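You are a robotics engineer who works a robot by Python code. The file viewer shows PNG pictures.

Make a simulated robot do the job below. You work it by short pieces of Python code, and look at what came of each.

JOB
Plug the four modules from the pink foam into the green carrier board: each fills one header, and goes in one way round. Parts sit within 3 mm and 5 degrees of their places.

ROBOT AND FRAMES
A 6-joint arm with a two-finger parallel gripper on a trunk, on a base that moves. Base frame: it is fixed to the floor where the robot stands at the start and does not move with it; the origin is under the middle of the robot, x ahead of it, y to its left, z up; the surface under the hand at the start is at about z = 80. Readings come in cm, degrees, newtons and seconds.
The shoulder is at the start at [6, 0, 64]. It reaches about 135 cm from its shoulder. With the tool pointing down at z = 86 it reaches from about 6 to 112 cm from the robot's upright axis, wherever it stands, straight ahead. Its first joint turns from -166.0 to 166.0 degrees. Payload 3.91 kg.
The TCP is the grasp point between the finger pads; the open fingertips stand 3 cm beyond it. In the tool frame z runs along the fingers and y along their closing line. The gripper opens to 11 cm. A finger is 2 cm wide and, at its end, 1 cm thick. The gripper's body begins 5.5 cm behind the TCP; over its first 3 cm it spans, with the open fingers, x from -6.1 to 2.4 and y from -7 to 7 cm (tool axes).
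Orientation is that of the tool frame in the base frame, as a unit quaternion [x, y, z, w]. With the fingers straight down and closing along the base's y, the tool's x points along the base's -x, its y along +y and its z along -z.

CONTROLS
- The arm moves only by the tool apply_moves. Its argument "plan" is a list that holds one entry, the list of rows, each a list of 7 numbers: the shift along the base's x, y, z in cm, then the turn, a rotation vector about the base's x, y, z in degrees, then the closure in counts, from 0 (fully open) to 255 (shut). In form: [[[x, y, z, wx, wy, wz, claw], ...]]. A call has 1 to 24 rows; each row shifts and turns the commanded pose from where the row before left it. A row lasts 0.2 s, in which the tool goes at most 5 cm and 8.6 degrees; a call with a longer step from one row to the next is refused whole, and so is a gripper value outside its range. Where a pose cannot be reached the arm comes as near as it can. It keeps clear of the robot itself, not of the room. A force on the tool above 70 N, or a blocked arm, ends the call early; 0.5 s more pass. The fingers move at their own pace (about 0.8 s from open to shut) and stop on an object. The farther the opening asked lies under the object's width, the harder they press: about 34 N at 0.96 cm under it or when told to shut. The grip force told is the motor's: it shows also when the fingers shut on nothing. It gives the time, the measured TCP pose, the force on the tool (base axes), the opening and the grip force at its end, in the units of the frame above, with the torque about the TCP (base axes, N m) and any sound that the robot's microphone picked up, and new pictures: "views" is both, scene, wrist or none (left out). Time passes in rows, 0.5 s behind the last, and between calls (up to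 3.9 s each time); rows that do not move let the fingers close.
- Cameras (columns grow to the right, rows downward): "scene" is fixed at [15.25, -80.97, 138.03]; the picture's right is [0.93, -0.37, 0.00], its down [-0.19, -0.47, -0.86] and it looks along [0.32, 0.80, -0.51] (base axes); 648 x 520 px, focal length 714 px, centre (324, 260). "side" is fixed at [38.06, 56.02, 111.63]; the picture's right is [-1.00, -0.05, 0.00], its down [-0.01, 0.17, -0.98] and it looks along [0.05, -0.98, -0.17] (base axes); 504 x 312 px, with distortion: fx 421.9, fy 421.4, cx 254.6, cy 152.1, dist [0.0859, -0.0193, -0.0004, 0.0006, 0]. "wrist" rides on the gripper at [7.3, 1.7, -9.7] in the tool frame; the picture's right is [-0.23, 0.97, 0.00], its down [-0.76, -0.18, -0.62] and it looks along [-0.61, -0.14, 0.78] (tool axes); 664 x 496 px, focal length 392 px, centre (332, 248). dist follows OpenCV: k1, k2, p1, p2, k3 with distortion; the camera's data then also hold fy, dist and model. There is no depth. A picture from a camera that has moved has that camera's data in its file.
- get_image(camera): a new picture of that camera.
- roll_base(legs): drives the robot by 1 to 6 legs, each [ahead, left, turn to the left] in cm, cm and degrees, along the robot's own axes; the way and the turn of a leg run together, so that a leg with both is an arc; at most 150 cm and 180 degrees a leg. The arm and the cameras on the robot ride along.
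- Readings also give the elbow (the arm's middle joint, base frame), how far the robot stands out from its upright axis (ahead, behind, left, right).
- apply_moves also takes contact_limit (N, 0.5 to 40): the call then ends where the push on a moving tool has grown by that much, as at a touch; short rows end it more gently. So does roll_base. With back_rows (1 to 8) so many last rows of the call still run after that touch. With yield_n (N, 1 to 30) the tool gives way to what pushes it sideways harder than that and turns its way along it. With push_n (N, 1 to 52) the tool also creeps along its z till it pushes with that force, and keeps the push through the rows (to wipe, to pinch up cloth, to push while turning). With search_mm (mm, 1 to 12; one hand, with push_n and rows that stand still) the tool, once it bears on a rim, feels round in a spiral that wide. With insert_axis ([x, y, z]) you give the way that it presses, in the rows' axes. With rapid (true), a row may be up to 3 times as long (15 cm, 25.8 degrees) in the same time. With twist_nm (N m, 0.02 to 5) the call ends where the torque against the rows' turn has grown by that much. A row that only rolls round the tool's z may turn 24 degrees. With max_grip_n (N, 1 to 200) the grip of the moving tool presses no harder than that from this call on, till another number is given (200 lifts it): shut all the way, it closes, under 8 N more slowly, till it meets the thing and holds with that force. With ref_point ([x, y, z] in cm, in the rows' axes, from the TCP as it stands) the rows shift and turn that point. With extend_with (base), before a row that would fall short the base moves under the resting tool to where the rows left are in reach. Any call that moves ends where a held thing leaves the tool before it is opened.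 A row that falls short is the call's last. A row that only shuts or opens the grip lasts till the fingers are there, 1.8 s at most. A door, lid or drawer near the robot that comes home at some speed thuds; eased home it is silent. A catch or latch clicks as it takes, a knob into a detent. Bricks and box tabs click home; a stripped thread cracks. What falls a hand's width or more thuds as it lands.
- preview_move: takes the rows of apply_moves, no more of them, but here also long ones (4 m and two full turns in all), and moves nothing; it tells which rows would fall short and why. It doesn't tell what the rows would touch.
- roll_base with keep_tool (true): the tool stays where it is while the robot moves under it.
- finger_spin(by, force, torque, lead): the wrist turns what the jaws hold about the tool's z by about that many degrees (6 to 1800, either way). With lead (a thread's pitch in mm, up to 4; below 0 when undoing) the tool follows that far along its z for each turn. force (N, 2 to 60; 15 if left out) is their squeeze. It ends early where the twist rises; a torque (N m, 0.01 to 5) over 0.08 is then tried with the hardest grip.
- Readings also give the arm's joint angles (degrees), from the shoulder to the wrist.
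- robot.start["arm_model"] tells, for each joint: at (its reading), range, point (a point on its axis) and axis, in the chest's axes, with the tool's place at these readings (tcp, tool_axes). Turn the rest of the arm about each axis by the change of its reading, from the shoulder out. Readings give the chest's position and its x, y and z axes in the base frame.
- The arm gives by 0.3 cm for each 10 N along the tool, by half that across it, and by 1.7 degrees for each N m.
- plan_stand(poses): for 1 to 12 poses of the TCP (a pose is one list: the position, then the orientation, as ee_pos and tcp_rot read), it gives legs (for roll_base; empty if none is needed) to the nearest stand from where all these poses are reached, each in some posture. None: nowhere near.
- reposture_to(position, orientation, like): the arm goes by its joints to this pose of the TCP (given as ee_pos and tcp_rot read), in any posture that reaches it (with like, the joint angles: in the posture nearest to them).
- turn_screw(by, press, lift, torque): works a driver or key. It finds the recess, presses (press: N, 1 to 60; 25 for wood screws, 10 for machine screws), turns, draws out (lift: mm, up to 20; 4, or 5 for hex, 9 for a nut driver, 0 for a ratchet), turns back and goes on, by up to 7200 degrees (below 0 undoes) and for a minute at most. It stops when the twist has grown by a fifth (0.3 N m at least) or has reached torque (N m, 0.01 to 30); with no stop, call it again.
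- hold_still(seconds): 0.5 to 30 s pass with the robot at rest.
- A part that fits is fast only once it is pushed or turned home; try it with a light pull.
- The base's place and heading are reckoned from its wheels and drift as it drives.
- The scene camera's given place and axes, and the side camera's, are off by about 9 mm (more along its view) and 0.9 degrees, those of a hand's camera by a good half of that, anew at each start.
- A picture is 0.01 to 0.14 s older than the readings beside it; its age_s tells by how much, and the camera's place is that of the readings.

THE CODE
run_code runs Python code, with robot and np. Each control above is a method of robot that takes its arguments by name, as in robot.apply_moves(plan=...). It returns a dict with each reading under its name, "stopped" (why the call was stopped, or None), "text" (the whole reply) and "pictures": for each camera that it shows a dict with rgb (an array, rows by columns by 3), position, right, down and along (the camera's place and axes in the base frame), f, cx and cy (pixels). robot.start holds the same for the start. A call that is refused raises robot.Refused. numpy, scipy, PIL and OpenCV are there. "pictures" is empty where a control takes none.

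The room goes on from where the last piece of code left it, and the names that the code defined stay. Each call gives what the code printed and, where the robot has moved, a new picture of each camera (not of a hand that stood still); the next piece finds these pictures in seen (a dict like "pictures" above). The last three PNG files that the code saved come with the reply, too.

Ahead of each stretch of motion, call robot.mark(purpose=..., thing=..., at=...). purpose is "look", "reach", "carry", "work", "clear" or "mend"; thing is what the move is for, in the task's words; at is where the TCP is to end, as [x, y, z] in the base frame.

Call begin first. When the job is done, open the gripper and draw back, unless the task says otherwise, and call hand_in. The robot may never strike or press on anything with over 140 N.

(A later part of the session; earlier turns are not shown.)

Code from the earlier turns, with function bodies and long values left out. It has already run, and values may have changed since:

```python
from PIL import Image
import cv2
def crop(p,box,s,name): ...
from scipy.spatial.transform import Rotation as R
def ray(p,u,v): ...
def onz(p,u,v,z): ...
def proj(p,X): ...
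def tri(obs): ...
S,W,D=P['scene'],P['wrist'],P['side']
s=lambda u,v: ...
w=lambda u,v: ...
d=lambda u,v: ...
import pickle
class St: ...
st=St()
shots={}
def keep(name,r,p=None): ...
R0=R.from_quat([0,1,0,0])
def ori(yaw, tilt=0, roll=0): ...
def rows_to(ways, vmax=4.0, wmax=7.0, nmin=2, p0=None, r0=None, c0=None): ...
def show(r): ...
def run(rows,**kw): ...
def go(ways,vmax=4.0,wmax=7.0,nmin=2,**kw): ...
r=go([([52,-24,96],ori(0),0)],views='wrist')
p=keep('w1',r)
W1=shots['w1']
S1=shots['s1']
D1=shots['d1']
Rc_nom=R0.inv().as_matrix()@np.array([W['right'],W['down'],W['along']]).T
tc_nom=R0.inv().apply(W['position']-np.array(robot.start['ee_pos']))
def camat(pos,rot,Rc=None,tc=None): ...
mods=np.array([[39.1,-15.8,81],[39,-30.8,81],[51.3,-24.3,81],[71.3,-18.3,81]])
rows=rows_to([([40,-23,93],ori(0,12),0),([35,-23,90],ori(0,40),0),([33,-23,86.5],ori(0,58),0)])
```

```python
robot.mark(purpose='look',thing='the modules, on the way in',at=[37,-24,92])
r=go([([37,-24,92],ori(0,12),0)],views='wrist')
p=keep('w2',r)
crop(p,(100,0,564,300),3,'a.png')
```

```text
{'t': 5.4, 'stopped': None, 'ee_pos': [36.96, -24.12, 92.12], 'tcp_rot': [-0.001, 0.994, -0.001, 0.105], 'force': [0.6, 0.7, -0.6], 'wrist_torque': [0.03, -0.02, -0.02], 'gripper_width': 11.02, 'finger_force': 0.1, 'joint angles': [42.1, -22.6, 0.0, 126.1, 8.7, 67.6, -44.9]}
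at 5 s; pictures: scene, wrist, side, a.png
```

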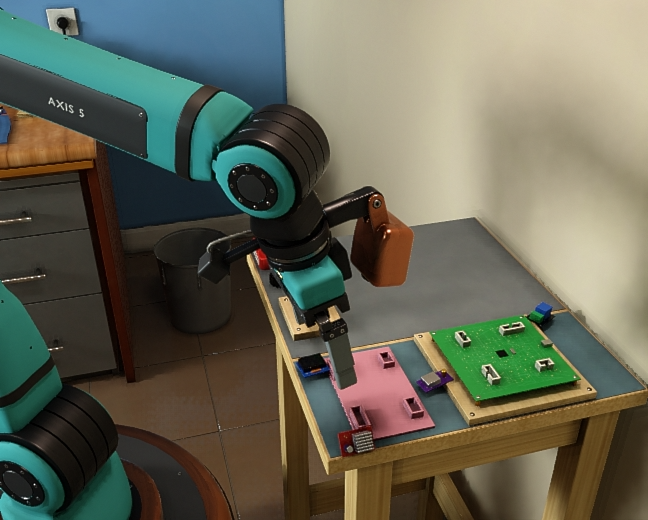

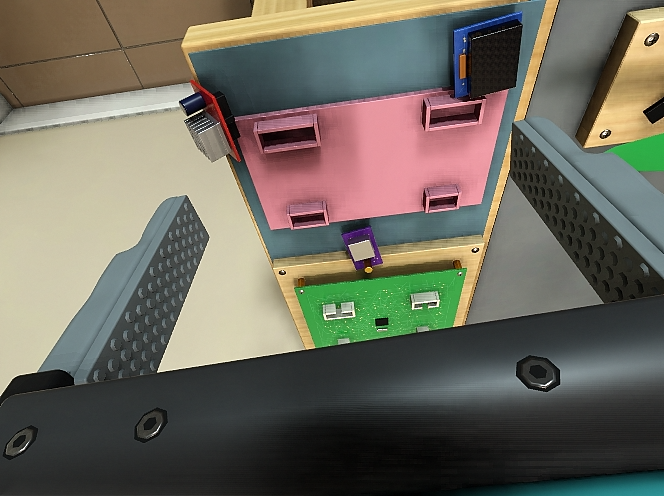

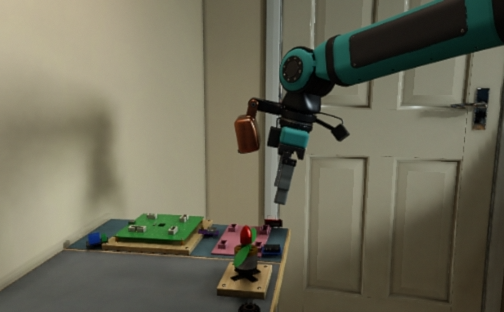

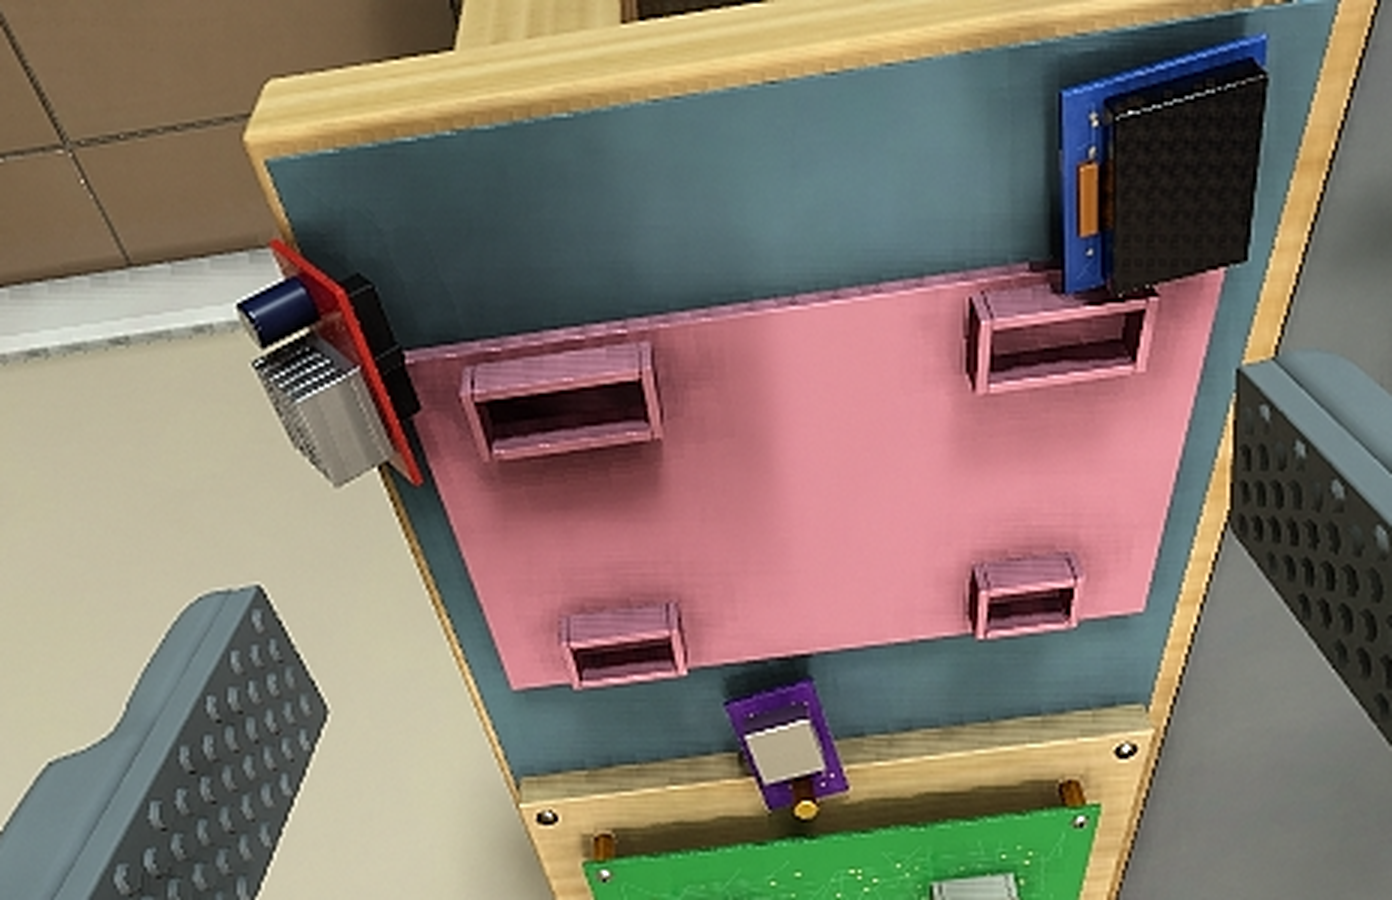

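```python
from PIL import ImageDraw
keep('s2',r,seen['scene']); keep('d2',r,seen['side'])
def zoom(p,box,s,name=None,gamma=1.0,gain=1.0,step=10,pts=None,lines=None,flip=False):
    a=(p['rgb'] if isinstance(p,dict) else p).astype(float)/255
    a=np.clip((a*gain)**gamma,0,1)
    im=Image.fromarray((a*255).astype(np.uint8)).crop(box)
    im=im.resize((int(im.width*s),int(im.height*s)),Image.BICUBIC); dr=ImageDraw.Draw(im)
    if lines is not None:
        for a_,b_ in lines: dr.line([(a_[0]-box[0])*s,(a_[1]-box[1])*s,(b_[0]-box[0])*s,(b_[1]-box[1])*s],fill=(255,255,0),width=1)
    if pts is not None:
        for u,v in pts:
            x,y=(u-box[0])*s,(v-box[1])*s; dr.line([x-5,y,x+5,y],fill=(0,255,255)); dr.line([x,y-5,x,y+5],fill=(0,255,255))
    if flip: im=im.rotate(180)
    if name: im.save(name)
    return im
W2=shots['w2']
zoom(W2,(170,70,260,170),10,'a.png',gamma=0.5)
zoom(W2,(440,5,535,110),10,'b.png',gamma=0.6)
```

```text
at 5 s; pictures: a.png, b.png
```

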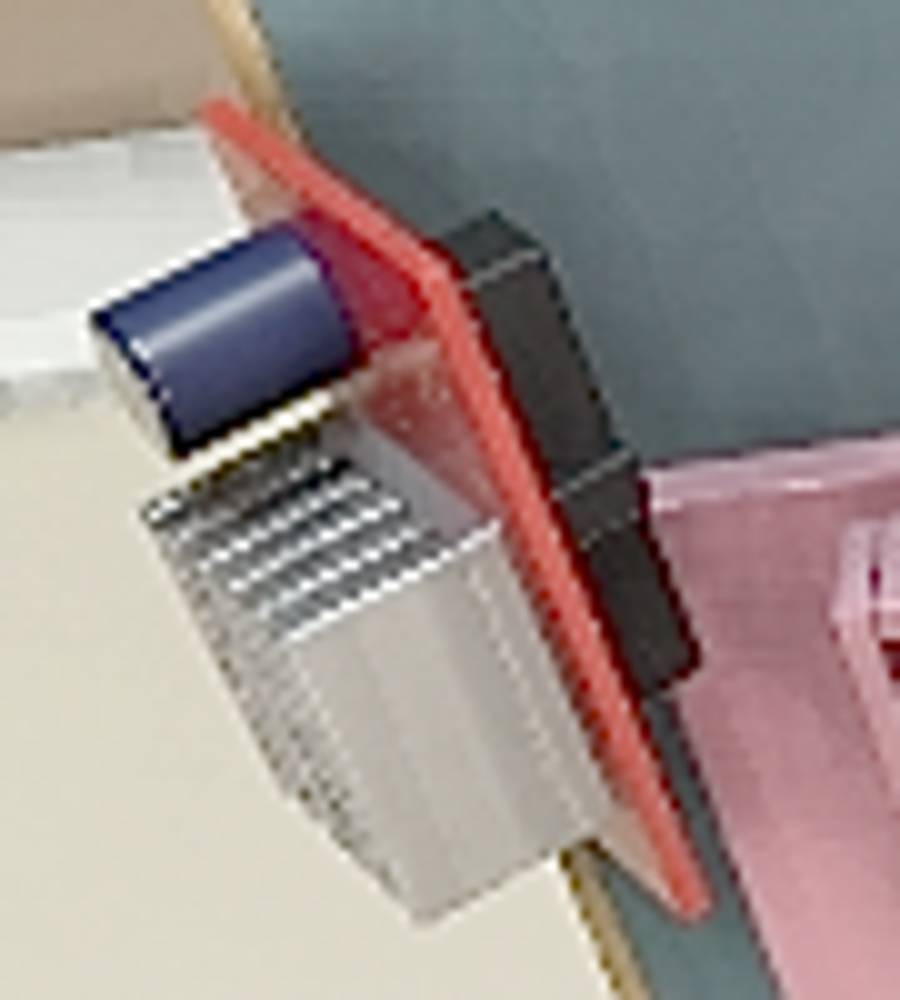

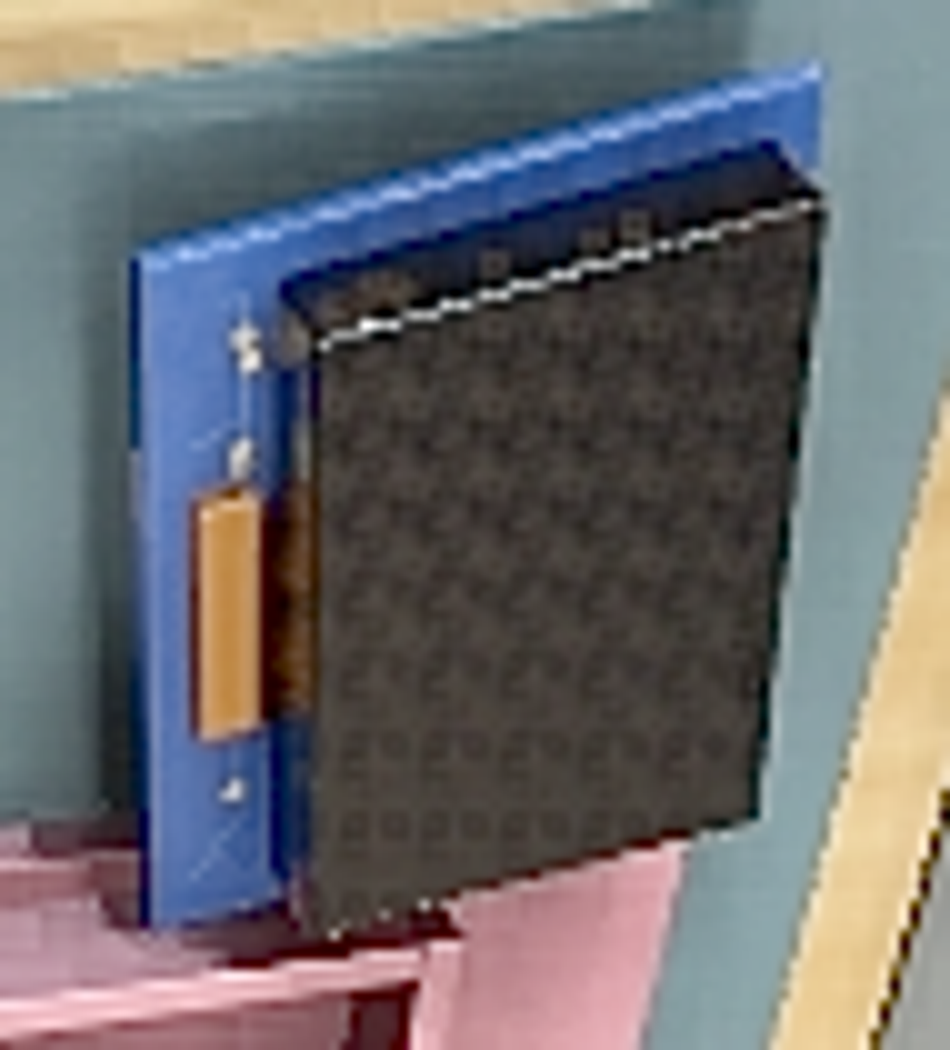

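```python
tgt=[33.5,-21.5,85.6]
ways=[([35,-22.6,89.5],ori(0,40),0),(tgt,ori(0,58),0)]
c=camat(tgt,ori(0,58)); print(c['position'],proj(c,mods).round().tolist())
print(robot.preview_move(plan=[rows_to(ways)])['text'])
robot.mark(purpose='look',thing='the plugs and key ribs under the blue and purple modules',at=tgt)
r=go(ways,views='wrist')
W3=keep('w3',r)
zoom(W3,(100,20,564,260),3,'a.png',gamma=0.7,flip=True)
```

```text
[ 21.51 -19.9   84.49] [[462.0, 96.0], [137.0, 170.0], [314.0, 164.0], [388.0, 168.0]]
would fall short: row 9 (row 9: joint 3 at its end (1 is at the shoulder); short by 0.6 cm and 2.0 degrees; no clear posture reaches the last pose from here; it does with the base 7.1 cm ahead and 7.1 to the left; it does with the tool turned by [0.0, 15.0, 0.0] degrees about the base axes; with extend_with the robot looks for a place from which the rows are in reach)
{'t': 7.5, 'stopped': None, 'ee_pos': [33.69, -21.74, 86.22], 'tcp_rot': [0.0, 0.885, 0.003, 0.465], 'force': [0.0, -0.2, 0.0], 'wrist_torque': [-0.03, 0.06, 0.0], 'gripper_width': 11.02, 'finger_force': 0.0, 'joint angles': [63.8, -31.7, 0.0, 146.6, 63.9, 55.7, -98.2]}
  >> out of reach, approached as far as the arm can: row 9 (row 9: joint 3 at its end (1 is at the shoulder); short by 0.6 cm and 2.0 degrees)
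at 7 s; pictures: scene, wrist, side, a.png
```

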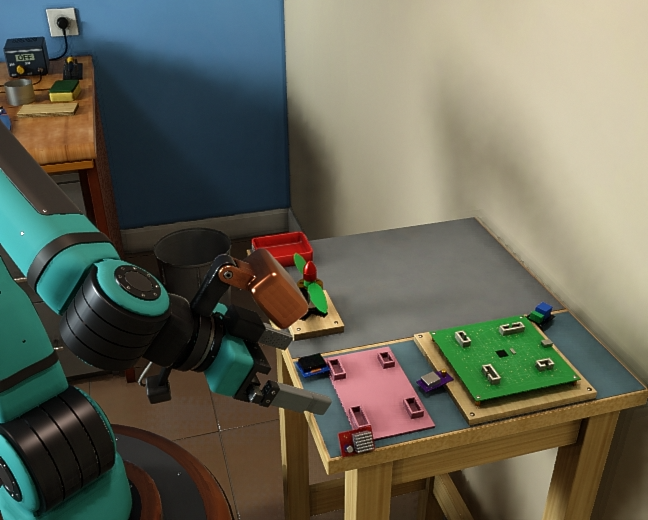

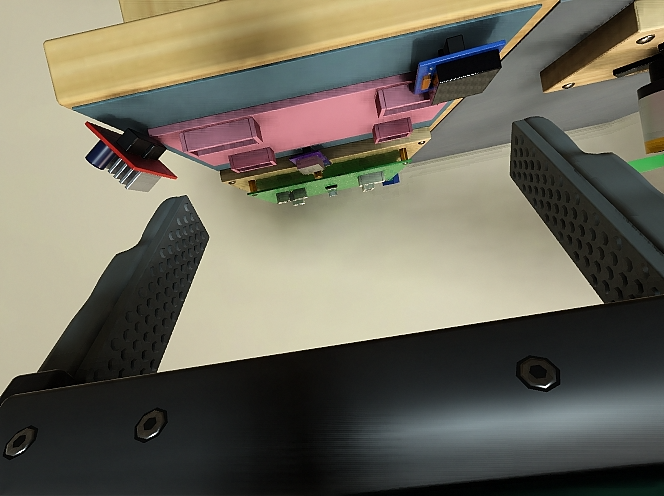

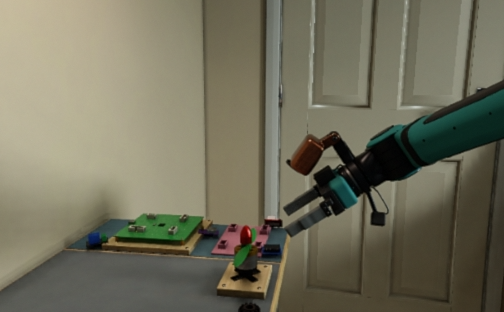

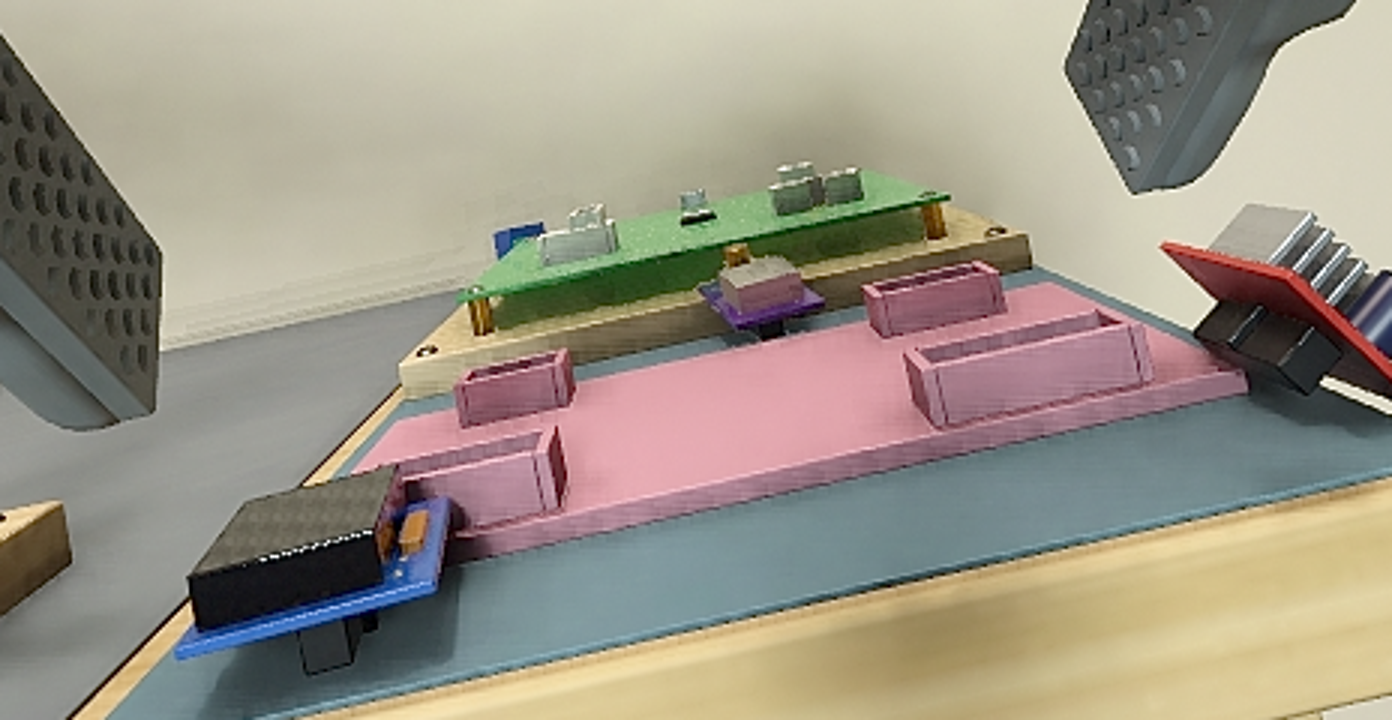

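```python
keep('s3',r,seen['scene']); keep('d3',r,seen['side'])
ims=[robot.get_image(camera='wrist') for i in range(3)]
print(ims[0]['text'])
av=np.mean([x['pictures']['wrist']['rgb'].astype(float) for x in ims]+[W3['rgb'].astype(float)],0)
print(np.abs(ims[0]['pictures']['wrist']['rgb'].astype(float)-ims[1]['pictures']['wrist']['rgb']).mean())
W3['rgb']=av
zoom(W3,(405,25,515,115),10,'a.png',gamma=0.5)
zoom(W3,(280,135,340,185),18,'b.png',gamma=0.45)
zoom(W3,(75,110,185,200),10,'c.png',gamma=0.5)
```

```text
taken
1.9831857672625988
at 7 s; pictures: a.png, b.png, c.png
```

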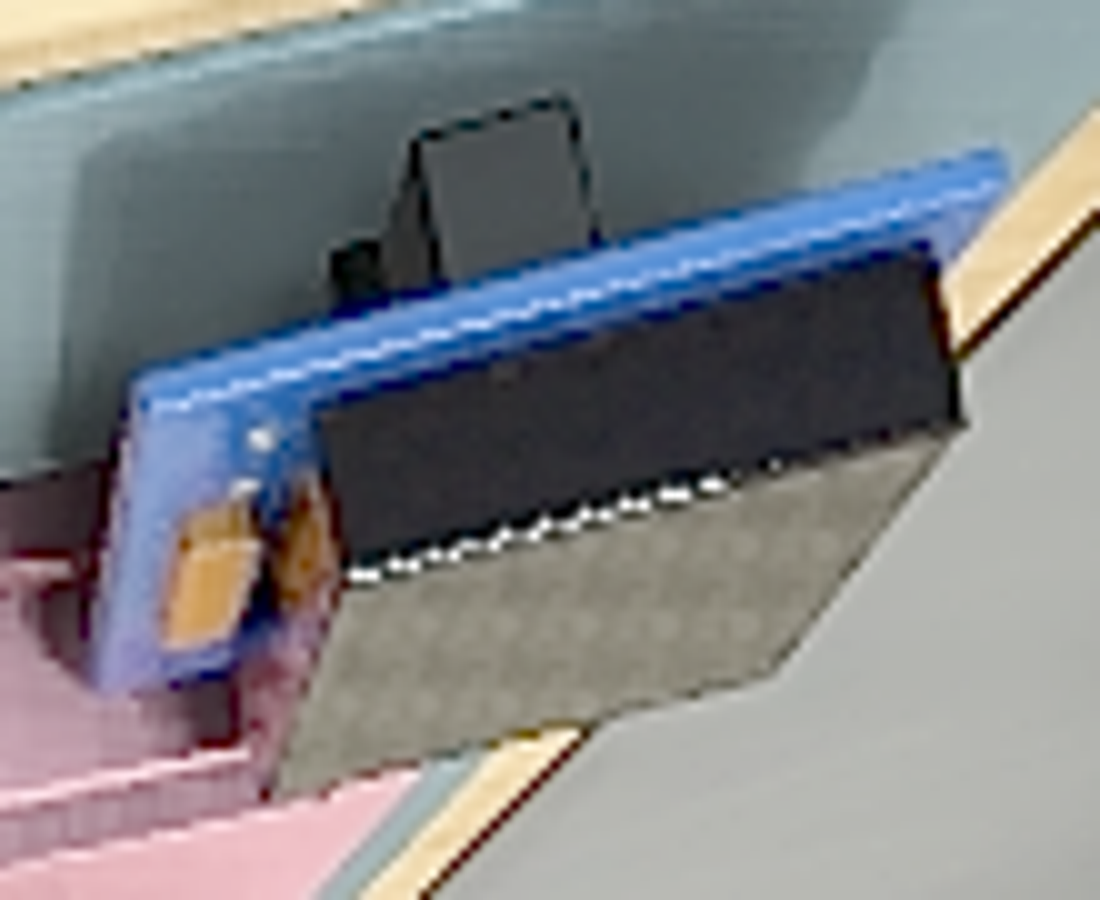

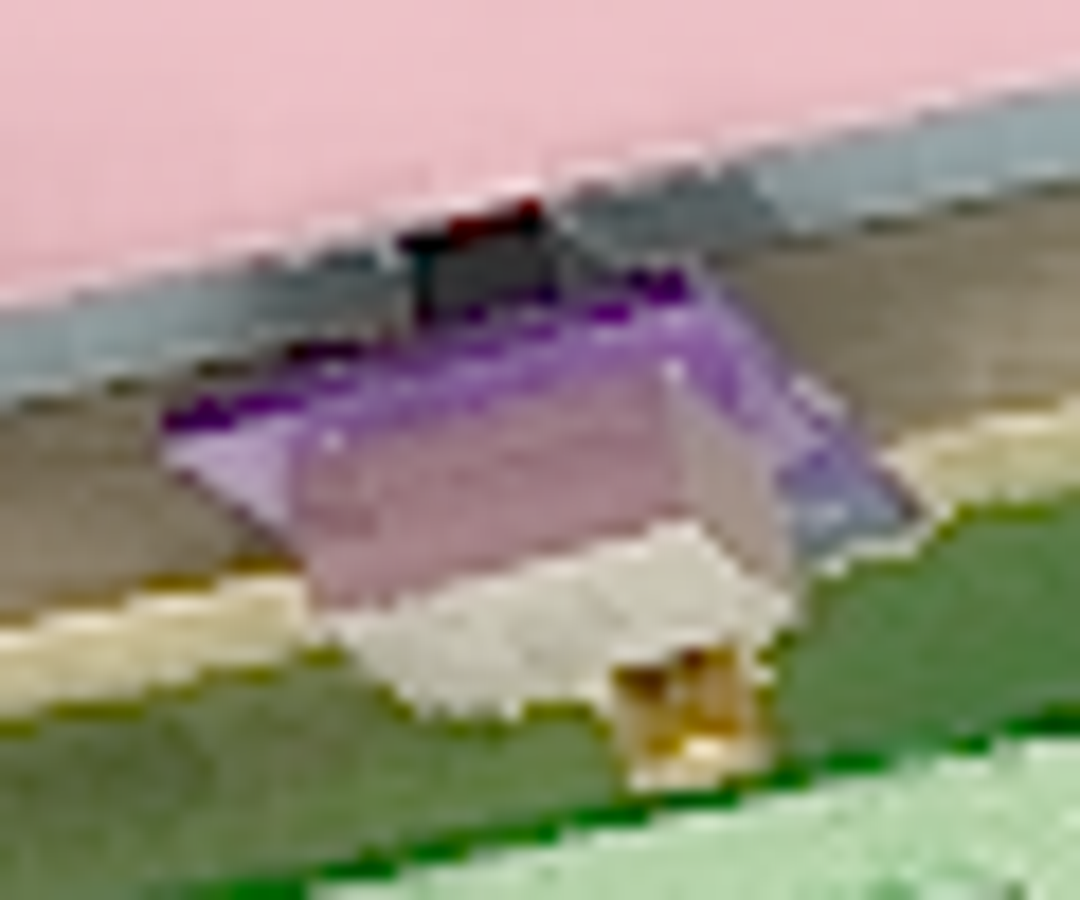

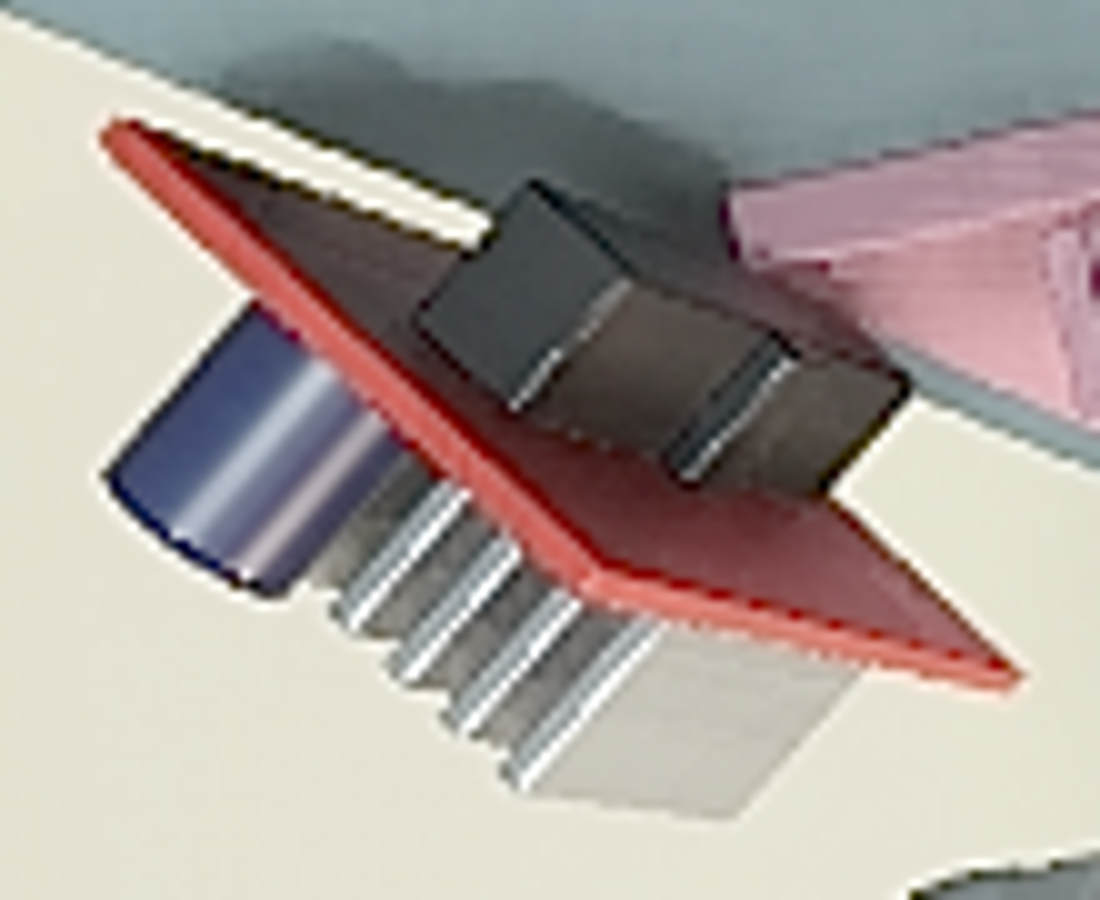

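```python
def sheet(items,half=12,s=10,name='a.png',cols=5,gamma=0.8):
    # items: (label,pic,u,v): tiles centred on u,v with a cross there
    T=2*half*s; n=len(items); rows_=(n+cols-1)//cols
    out=Image.new('RGB',(cols*(T+4),rows_*(T+4)),(255,255,255))
    for i,(lab,p,u,v) in enumerate(items):
        a=(np.clip(p['rgb'].astype(np.float32)/255,0,1))**gamma
        M=np.array([[1/s,0,u-half+0.5/s-0.5],[0,1/s,v-half+0.5/s-0.5]],np.float32)
        t=cv2.warpAffine(a,M,(T,T),flags=cv2.INTER_CUBIC|cv2.WARP_INVERSE_MAP)
        im=Image.fromarray((np.clip(t,0,1)*255).astype(np.uint8)); dr=ImageDraw.Draw(im); c=T/2
        for a0,a1 in ((4,14),(-14,-4)):
            dr.line([c+a0,c,c+a1,c],fill=(0,255,255)); dr.line([c,c+a0,c,c+a1],fill=(0,255,255))
        dr.text((3,3),f'{lab} {u:.1f},{v:.1f}',fill=(255,255,0),stroke_width=1,stroke_fill=(0,0,0))
        out.paste(im,((i%cols)*(T+4),(i//cols)*(T+4)))
    out.save(name)
W0=shots['w0']
obs={ # name: {shot:(u,v)}
'ws_nn':{'w1':(220.1,119.8),'w2':(282.2,272.6),'w3':(232.3,182.5),'s0':(472.2,414.3)},
'ws_np':{'w1':(467.4,86.4),'w2':(475.2,249.9),'w3':(421.7,142.8),'s0':(420.3,336.3)},
'ws_fn':{'w0':(135.6,114.4),'w1':(274,291),'s0':(589.3,389.3)},
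'ws_fp':{'w0':(271.4,95.4),'w1':(452.3,273.3)},
'cs_nn':{'w1':(242.8,144.5),'w2':(301.5,292),'s0':(478.2,397.3)},
'cs_np':{'w1':(448.8,117.6),'w2':(460,273.9),'s0':(433.8,333.6)},
'cs_fn':{'w0':(137.6,104.4),'w1':(284.7,288),'s0':(575,377.3)},
'cs_fp':{'w0':(254.6,88.2),'w1':(440.3,273.2),'s0':(521.2,317.6)},
'chip':{'w0':(172,29),'w1':(353.8,217),'w2':(381.3,321),'s0':(501.8,353.5)},
'foam_fn':{'w1':(201.5,39.3),'w2':(270.7,229.8),'w3':(214,166),'s0':(435.3,426.6)},
'foam_fp':{'w2':(481.3,203.5),'w3':(433,120),'s0':(389,347)},
'foam_nn':{'w3':(149,136.5),'w2':(234.3,120.8)},
'ps1':{'w2':(652,39),'w3':(646,38.5),'s0':(298.6,329.3)},
'ps2':{'w2':(605,133),'w3':(567.5,85.5),'s0':(336,322.4)},
}
it=[(k+':'+n,shots[n],*uv) for k,o in obs.items() for n,uv in o.items()]
sheet(it[:24],10,11,'a.png',6); sheet(it[24:],10,11,'b.png',6)
sheet([('L1',W1,186,195.5),('L2',W1,209.3,237),('R1',W1,512.5,123),('R2',W1,510.3,175.5),('L1',W3,186,195.5),('L2',W3,209.3,237),('R1',W3,512.5,123),('R2',W3,510.3,175.5)],16,10,'c.png',4)
```

```text
at 7 s; pictures: a.png, b.png, c.png
```

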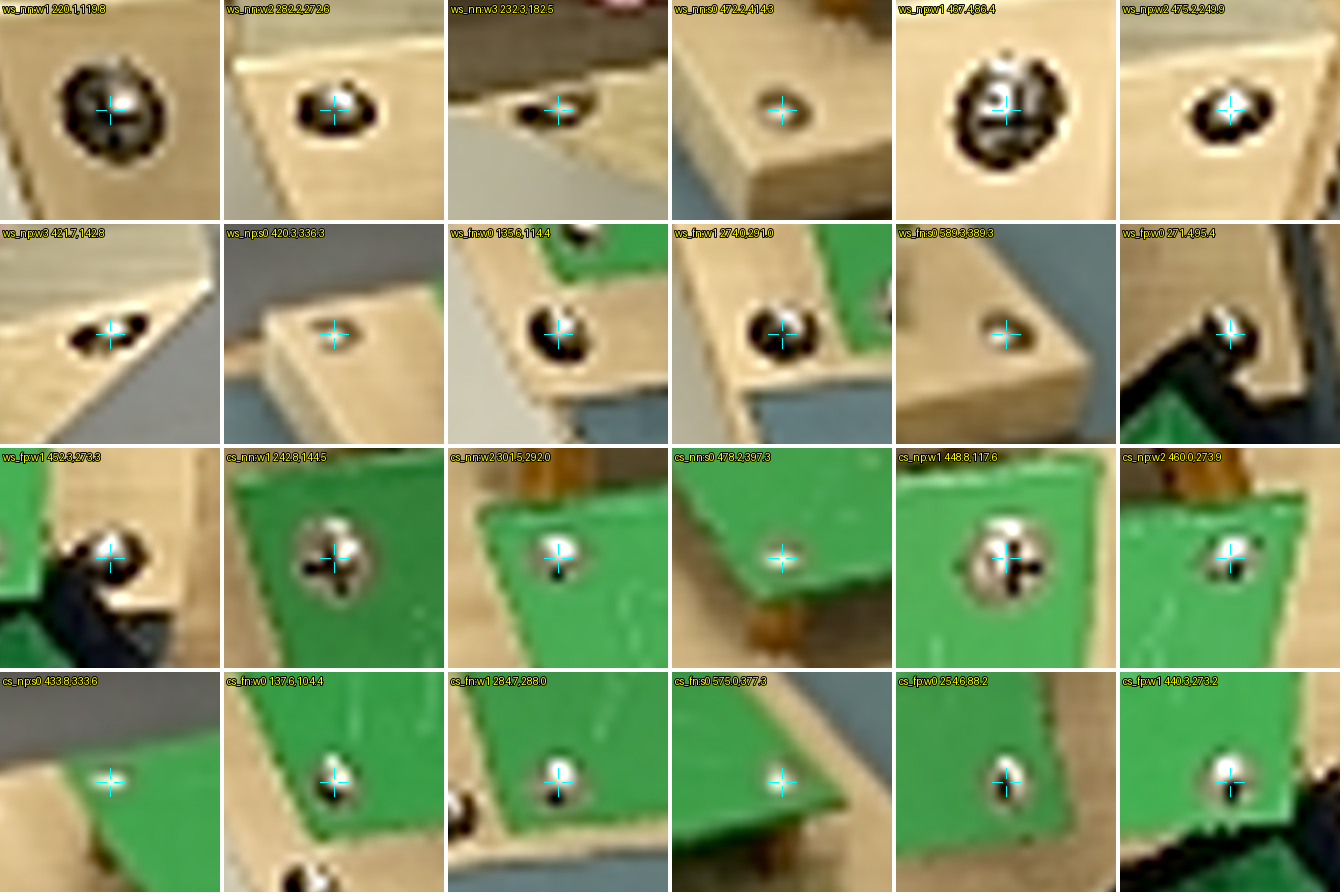

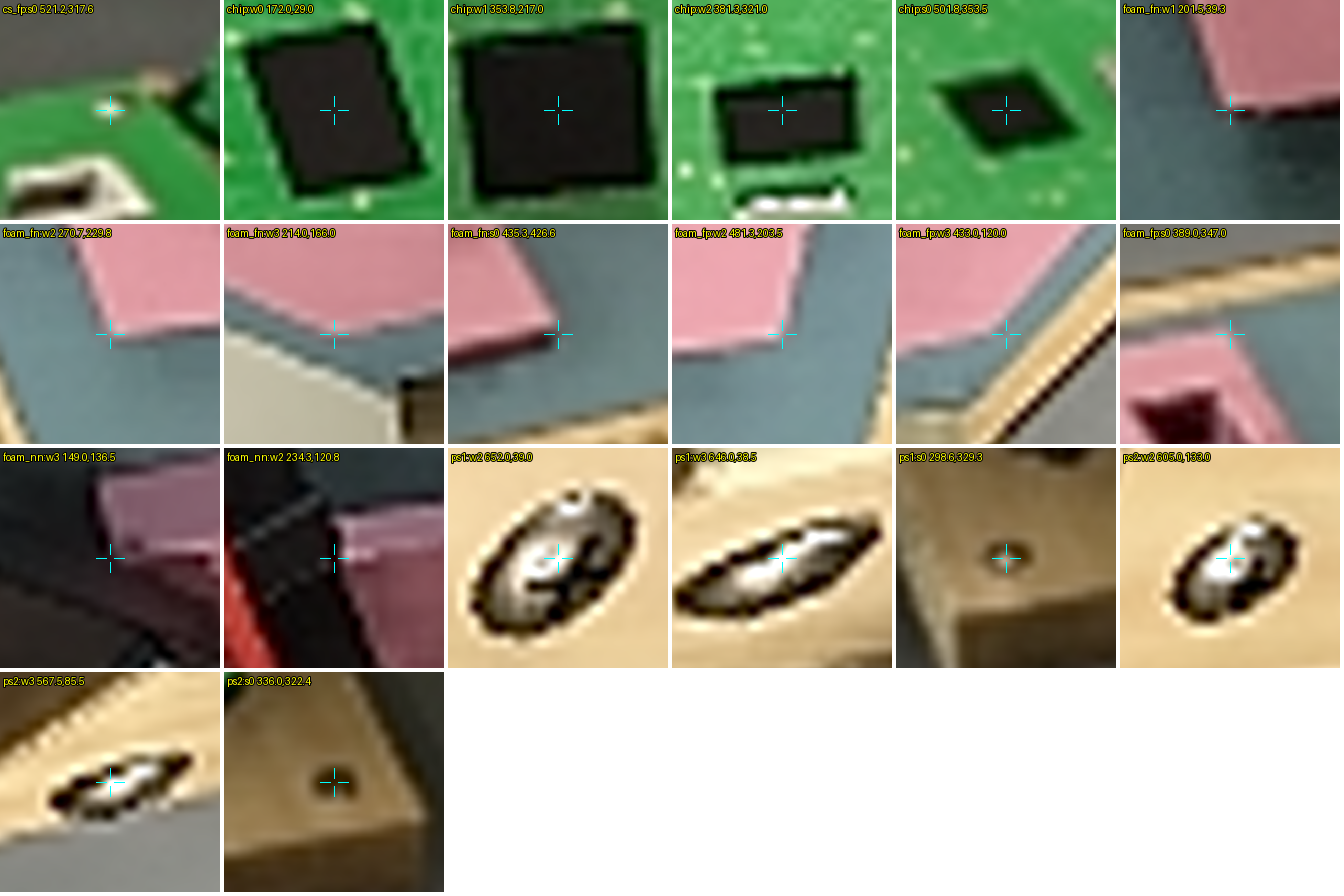

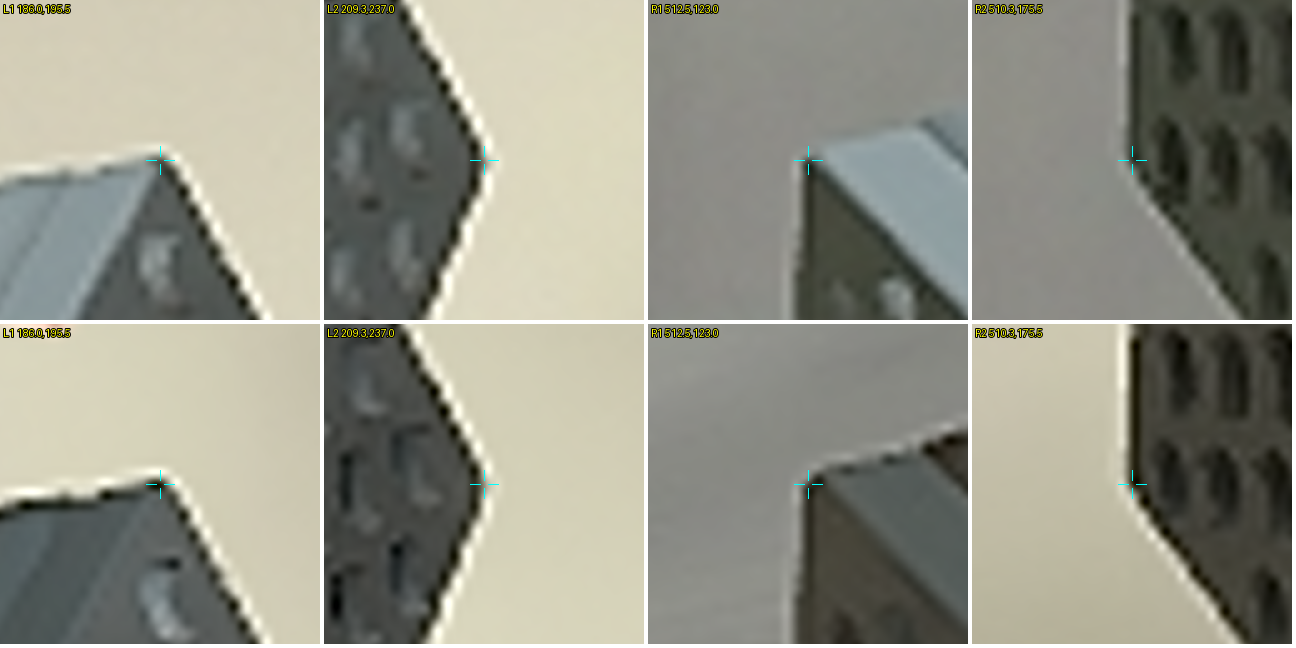

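```python
from scipy.optimize import least_squares
np.set_printoptions(precision=3,suppress=True,linewidth=160)
def Rcam(p): 
    M=np.array([p['right'],p['down'],p['along']]).T; U,_,Vt=np.linalg.svd(M); return U@Vt
for n in ('w0','w1','w2','w3'):
    p=shots[n]; rr=R.from_quat(p['rot']); print(n,rr.inv().apply(p['position']-p['ee']),np.degrees((R.from_matrix(rr.inv().as_matrix()@Rcam(p))*R.from_matrix(Rc_nom).inv()).as_rotvec()))
def upd(k,n,du,dv): u,v=obs[k][n]; obs[k][n]=(u+du,v+dv)
for a in [('ws_nn','w1',.2,.3),('ws_nn','w2',.1,.1),('ws_nn','w3',-.2,0),('ws_np','w1',.2,.2),('ws_np','w2',.1,.3),('ws_np','w3',-.2,0),('ws_np','s0',0,-.1),('ws_fn','w0',0,.1),('ws_fn','w1',.1,0),('ws_fp','w0',0,.2),('cs_nn','w1',.1,.1),('cs_np','w1',-.1,.2),('cs_np','w2',0,-.1),('cs_nn','s0',0,-.2),('cs_np','s0',0,-.2),('cs_fp','s0',0,-.2),('cs_fn','s0',0,-.1),('chip','w0',0.05,0.1),('chip','w1',0,.1),('chip','w2',.35,.7),('chip','s0',0,.1),('foam_fn','w1',0,.3),('foam_fn','w2',0,.4),('foam_fn','s0',.1,-1.0),('foam_fp','w2',.3,.3),('foam_fp','s0',0.1,-.3),('foam_nn','w3',.7,.5),('foam_nn','w2',1.5,.6),('ps1','w2',-.5,.5),('ps1','w3',-.4,.8),('ps2','w2',.4,1.1),('ps2','w3',1,.3),('ps1','s0',0,-.2),('foam_fn','w3',-.5,0),('foam_fp','w3',-.7,-.3)]: upd(*a)
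fing={'L1':((1,-1),(186.4,195.0)),'L2':((-1,-1),(209.9,237.2)),'R1':((1,1),(512.2,122.2)),'R2':((-1,1),(509.9,176.2))}
def corr(p,x):
    M=Rcam(p); q=dict(p); q['position']=np.array(p['position'])+M@x[:3]; M=M@R.from_rotvec(np.radians(x[3:6])).as_matrix()
    q['right'],q['down'],q['along']=M.T; return q
tc_nom=np.array([7.3,1.7,-9.7])
def runBA(obs,usef=True,sp=0.04,sr=0.08,verbose=True):
    names=list(obs); ws=sorted({n for o in obs.values() for n in o if n[0]=='w'})
    X0=np.array([tri([(shots[n],*uv) for n,uv in obs[k].items()])[0] for k in names])
    def unpack(x): return x[:6],x[6:12],x[12:15],x[15:15+6*len(ws)].reshape(-1,6),x[15+6*len(ws):].reshape(-1,3)
    def res(x,det=False):
        cw,cs,fg,e,X=unpack(x); cams={n:corr(corr(shots[n],cw),e[i]) for i,n in enumerate(ws)}; cams['s0']=corr(shots['s0'],cs)
        out=[];D_={}
        for k,Xk in zip(names,X):
            for n,uv in obs[k].items():
                d_=proj(cams[n],Xk)[0]-uv; out+=list(d_/0.3); D_[k+':'+n]=d_
        ct=corr(camat([0,0,0],R.identity()),cw)
        for k,((a,b),uv) in fing.items():
            d_=proj(ct,[a*fg[0],b*fg[1],fg[2]])[0]-uv; D_[k]=d_
            if usef: out+=list(d_/0.5)
        out+=list((fg-[1,5.5,3])/[.1,.05,.1])
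        out+=list(cw/[.4,.4,.4,.4,.4,.4])+list(cs/[.7,.7,1,.7,.7,.7])+list((e/np.array([sp]*3+[sr]*3)).ravel())
        return (D_,cams) if det else np.array(out)
    x0=np.r_[np.zeros(12),1,5.5,3,np.zeros(6*len(ws)),X0.ravel()]
    sol=least_squares(res,x0,loss='soft_l1',f_scale=2); cw,cs,fg,e,X=unpack(sol.x); D_,cams=res(sol.x,True)
    cov=np.linalg.inv(sol.jac.T@sol.jac)
    if verbose:
        print('cost',sol.cost,'cw',cw,'sd',np.sqrt(np.diag(cov))[:6],'\ncs',cs,'fg',fg); print(e)
        print({k:v.round(1).tolist() for k,v in D_.items() if np.abs(v).max()>0.6 or k in fing})
        for k,Xk in zip(names,X): print(k,Xk)
    return cw,cs,cams,dict(zip(names,X))
cw,cs,cams,PX=runBA(obs,False)
cw,cs,cams,PX=runBA(obs,True)
```

```text
w0 [ 7.29  1.6  -9.58] [0. 0. 0.]
w1 [ 7.189  1.78  -9.606] [ 0.031 -0.13  -0.156]
w2 [ 7.37   1.819 -9.616] [-0.061 -0.107 -0.092]
w3 [ 7.313  1.921 -9.734] [-0.12   0.003 -0.113]
cost 28.196666601796103 cw [-0.001 -0.212  0.865 -0.286 -0.072  0.149] sd [0.362 0.136 0.166 0.205 0.203 0.159] 
cs [-0.602  0.202  0.07  -0.523 -0.158  0.035] fg [1.  5.5 3. ]
[[ 0.042 -0.012  0.003  0.024  0.196  0.024]
 [ 0.011 -0.014 -0.012  0.024  0.009  0.017]
 [-0.046  0.022  0.009 -0.019 -0.015  0.002]
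 [-0.009  0.002  0.006 -0.041 -0.188 -0.038]]
{'foam_nn:w3': [0.6, -0.1], 'foam_nn:w2': [-1.4, -0.1], 'L1': [-10.8, 5.9], 'L2': [-9.7, 6.8], 'R1': [-16.4, 9.4], 'R2': [-15.4, 9.7]}
ws_nn [ 52.416 -31.114  80.82 ]
ws_np [ 53.908 -16.036  80.779]
ws_fn [ 67.474 -32.644  80.844]
ws_fp [ 68.993 -17.549  80.751]
cs_nn [ 53.813 -29.951  81.992]
cs_np [ 55.048 -17.457  81.941]
cs_fn [ 66.296 -31.217  81.963]
cs_fp [ 67.548 -18.711  81.971]
chip [ 60.703 -24.336  82.021]
foam_fn [ 48.047 -30.535  80.161]
foam_fp [ 49.553 -15.644  80.102]
foam_nn [ 39.163 -29.462  80.144]
ps1 [39.563 -8.864 80.964]
ps2 [44.724 -9.385 80.965]
cost 32.08599769573684 cw [-0.438  0.039  1.049 -0.112 -0.118  0.318] sd [0.053 0.07  0.108 0.169 0.186 0.084] 
cs [-0.318  0.365 -0.174 -0.502 -0.125  0.295] fg [0.966 5.528 3.069]
[[ 0.029 -0.001  0.01  -0.011  0.145  0.005]
 [ 0.007 -0.028 -0.036  0.054  0.004  0.003]
 [-0.031  0.023 -0.016 -0.008  0.017  0.007]
 [-0.012 -0.026  0.036 -0.009 -0.189 -0.052]]
{'foam_nn:w3': [0.7, -0.1], 'foam_nn:w2': [-1.9, -0.1], 'L1': [0.1, -0.2], 'L2': [-0.1, 0.0], 'R1': [0.1, 0.2], 'R2': [-0.1, 0.1]}
ws_nn [ 52.48  -31.57   80.841]
ws_np [ 54.005 -16.523  80.835]
ws_fn [ 67.509 -33.142  80.819]
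ws_fp [ 69.082 -18.066  80.726]
cs_nn [ 53.881 -30.415  82.01 ]
cs_np [ 55.144 -17.947  81.986]
cs_fn [ 66.34  -31.715  81.942]
cs_fp [ 67.633 -19.225  81.955]
chip [ 60.772 -24.825  82.03 ]
foam_fn [ 48.116 -30.982  80.2  ]
foam_fp [ 49.651 -16.125  80.177]
foam_nn [ 39.242 -29.916  80.218]
ps1 [39.697 -9.34  81.085]
ps2 [44.847 -9.869 81.07 ]
at 7 s; pictures: none, as the robot has not moved
```

```python
def setcams():
    global C
    C={}
    for n in shots:
        if n in cams: C[n]=dict(cams[n]); C[n]['rgb']=shots[n]['rgb']
        elif n[0]=='w': C[n]=corr(shots[n],cw)
        elif n[0]=='s': C[n]=corr(shots[n],cs)
setcams()
def rect(p,center,yaw,size,z,res=0.01,gamma=1.0):
    # top view of plane z: picture's right = local -y, up = local +x
    nx,ny=int(size[0]/res),int(size[1]/res)
    a=(nx/2-np.arange(nx)-0.5)*res; b=(ny/2-np.arange(ny)-0.5)*res
    A,B=np.meshgrid(a,b,indexing='ij'); c,s_=np.cos(np.radians(yaw)),np.sin(np.radians(yaw))
    X=np.stack([center[0]+c*A-s_*B,center[1]+s_*A+c*B,np.full_like(A,z)],-1).reshape(-1,3)
    uv=proj(p,X).reshape(nx,ny,2).astype(np.float32)-0.5
    t=cv2.remap(np.clip(p['rgb'].astype(np.float32)/255,0,1)**gamma,uv[...,0],uv[...,1],cv2.INTER_CUBIC)
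    return Image.fromarray((np.clip(t,0,1)*255).astype(np.uint8))
def tile(ims,cols,name):
    w_=max(i.width for i in ims)+4;h_=max(i.height for i in ims)+4
    o=Image.new('RGB',(cols*w_,((len(ims)+cols-1)//cols)*h_),(255,255,255))
    for k,i in enumerate(ims): o.paste(i,((k%cols)*w_,(k//cols)*h_))
    o.save(name)
tile([zoom(W1,(268,160,324,204),12),zoom(W1,(378,146,434,190),12),zoom(W1,(280,240,336,284),12),zoom(W1,(382,229,438,273),12)],2,'a.png')
tile([zoom(W0,(128,54,168,98),12),zoom(W0,(200,40,240,84),12),zoom(W2,(316,295,362,327),12),zoom(W2,(404,285,450,317),12)],2,'b.png')
v=PX['cs_fn']+PX['cs_fp']-PX['cs_nn']-PX['cs_np']; v2=PX['cs_np']+PX['cs_fp']-PX['cs_nn']-PX['cs_fn']
print(np.degrees(np.arctan2(v[1],v[0])),np.degrees(np.arctan2(v2[1],v2[0]))-90,np.linalg.norm(v)/2,np.linalg.norm(v2)/2)
```

```text
-5.897849653863387 -5.848100658700588 12.53984644675677 12.544191264511104
at 7 s; pictures: a.png, b.png
```

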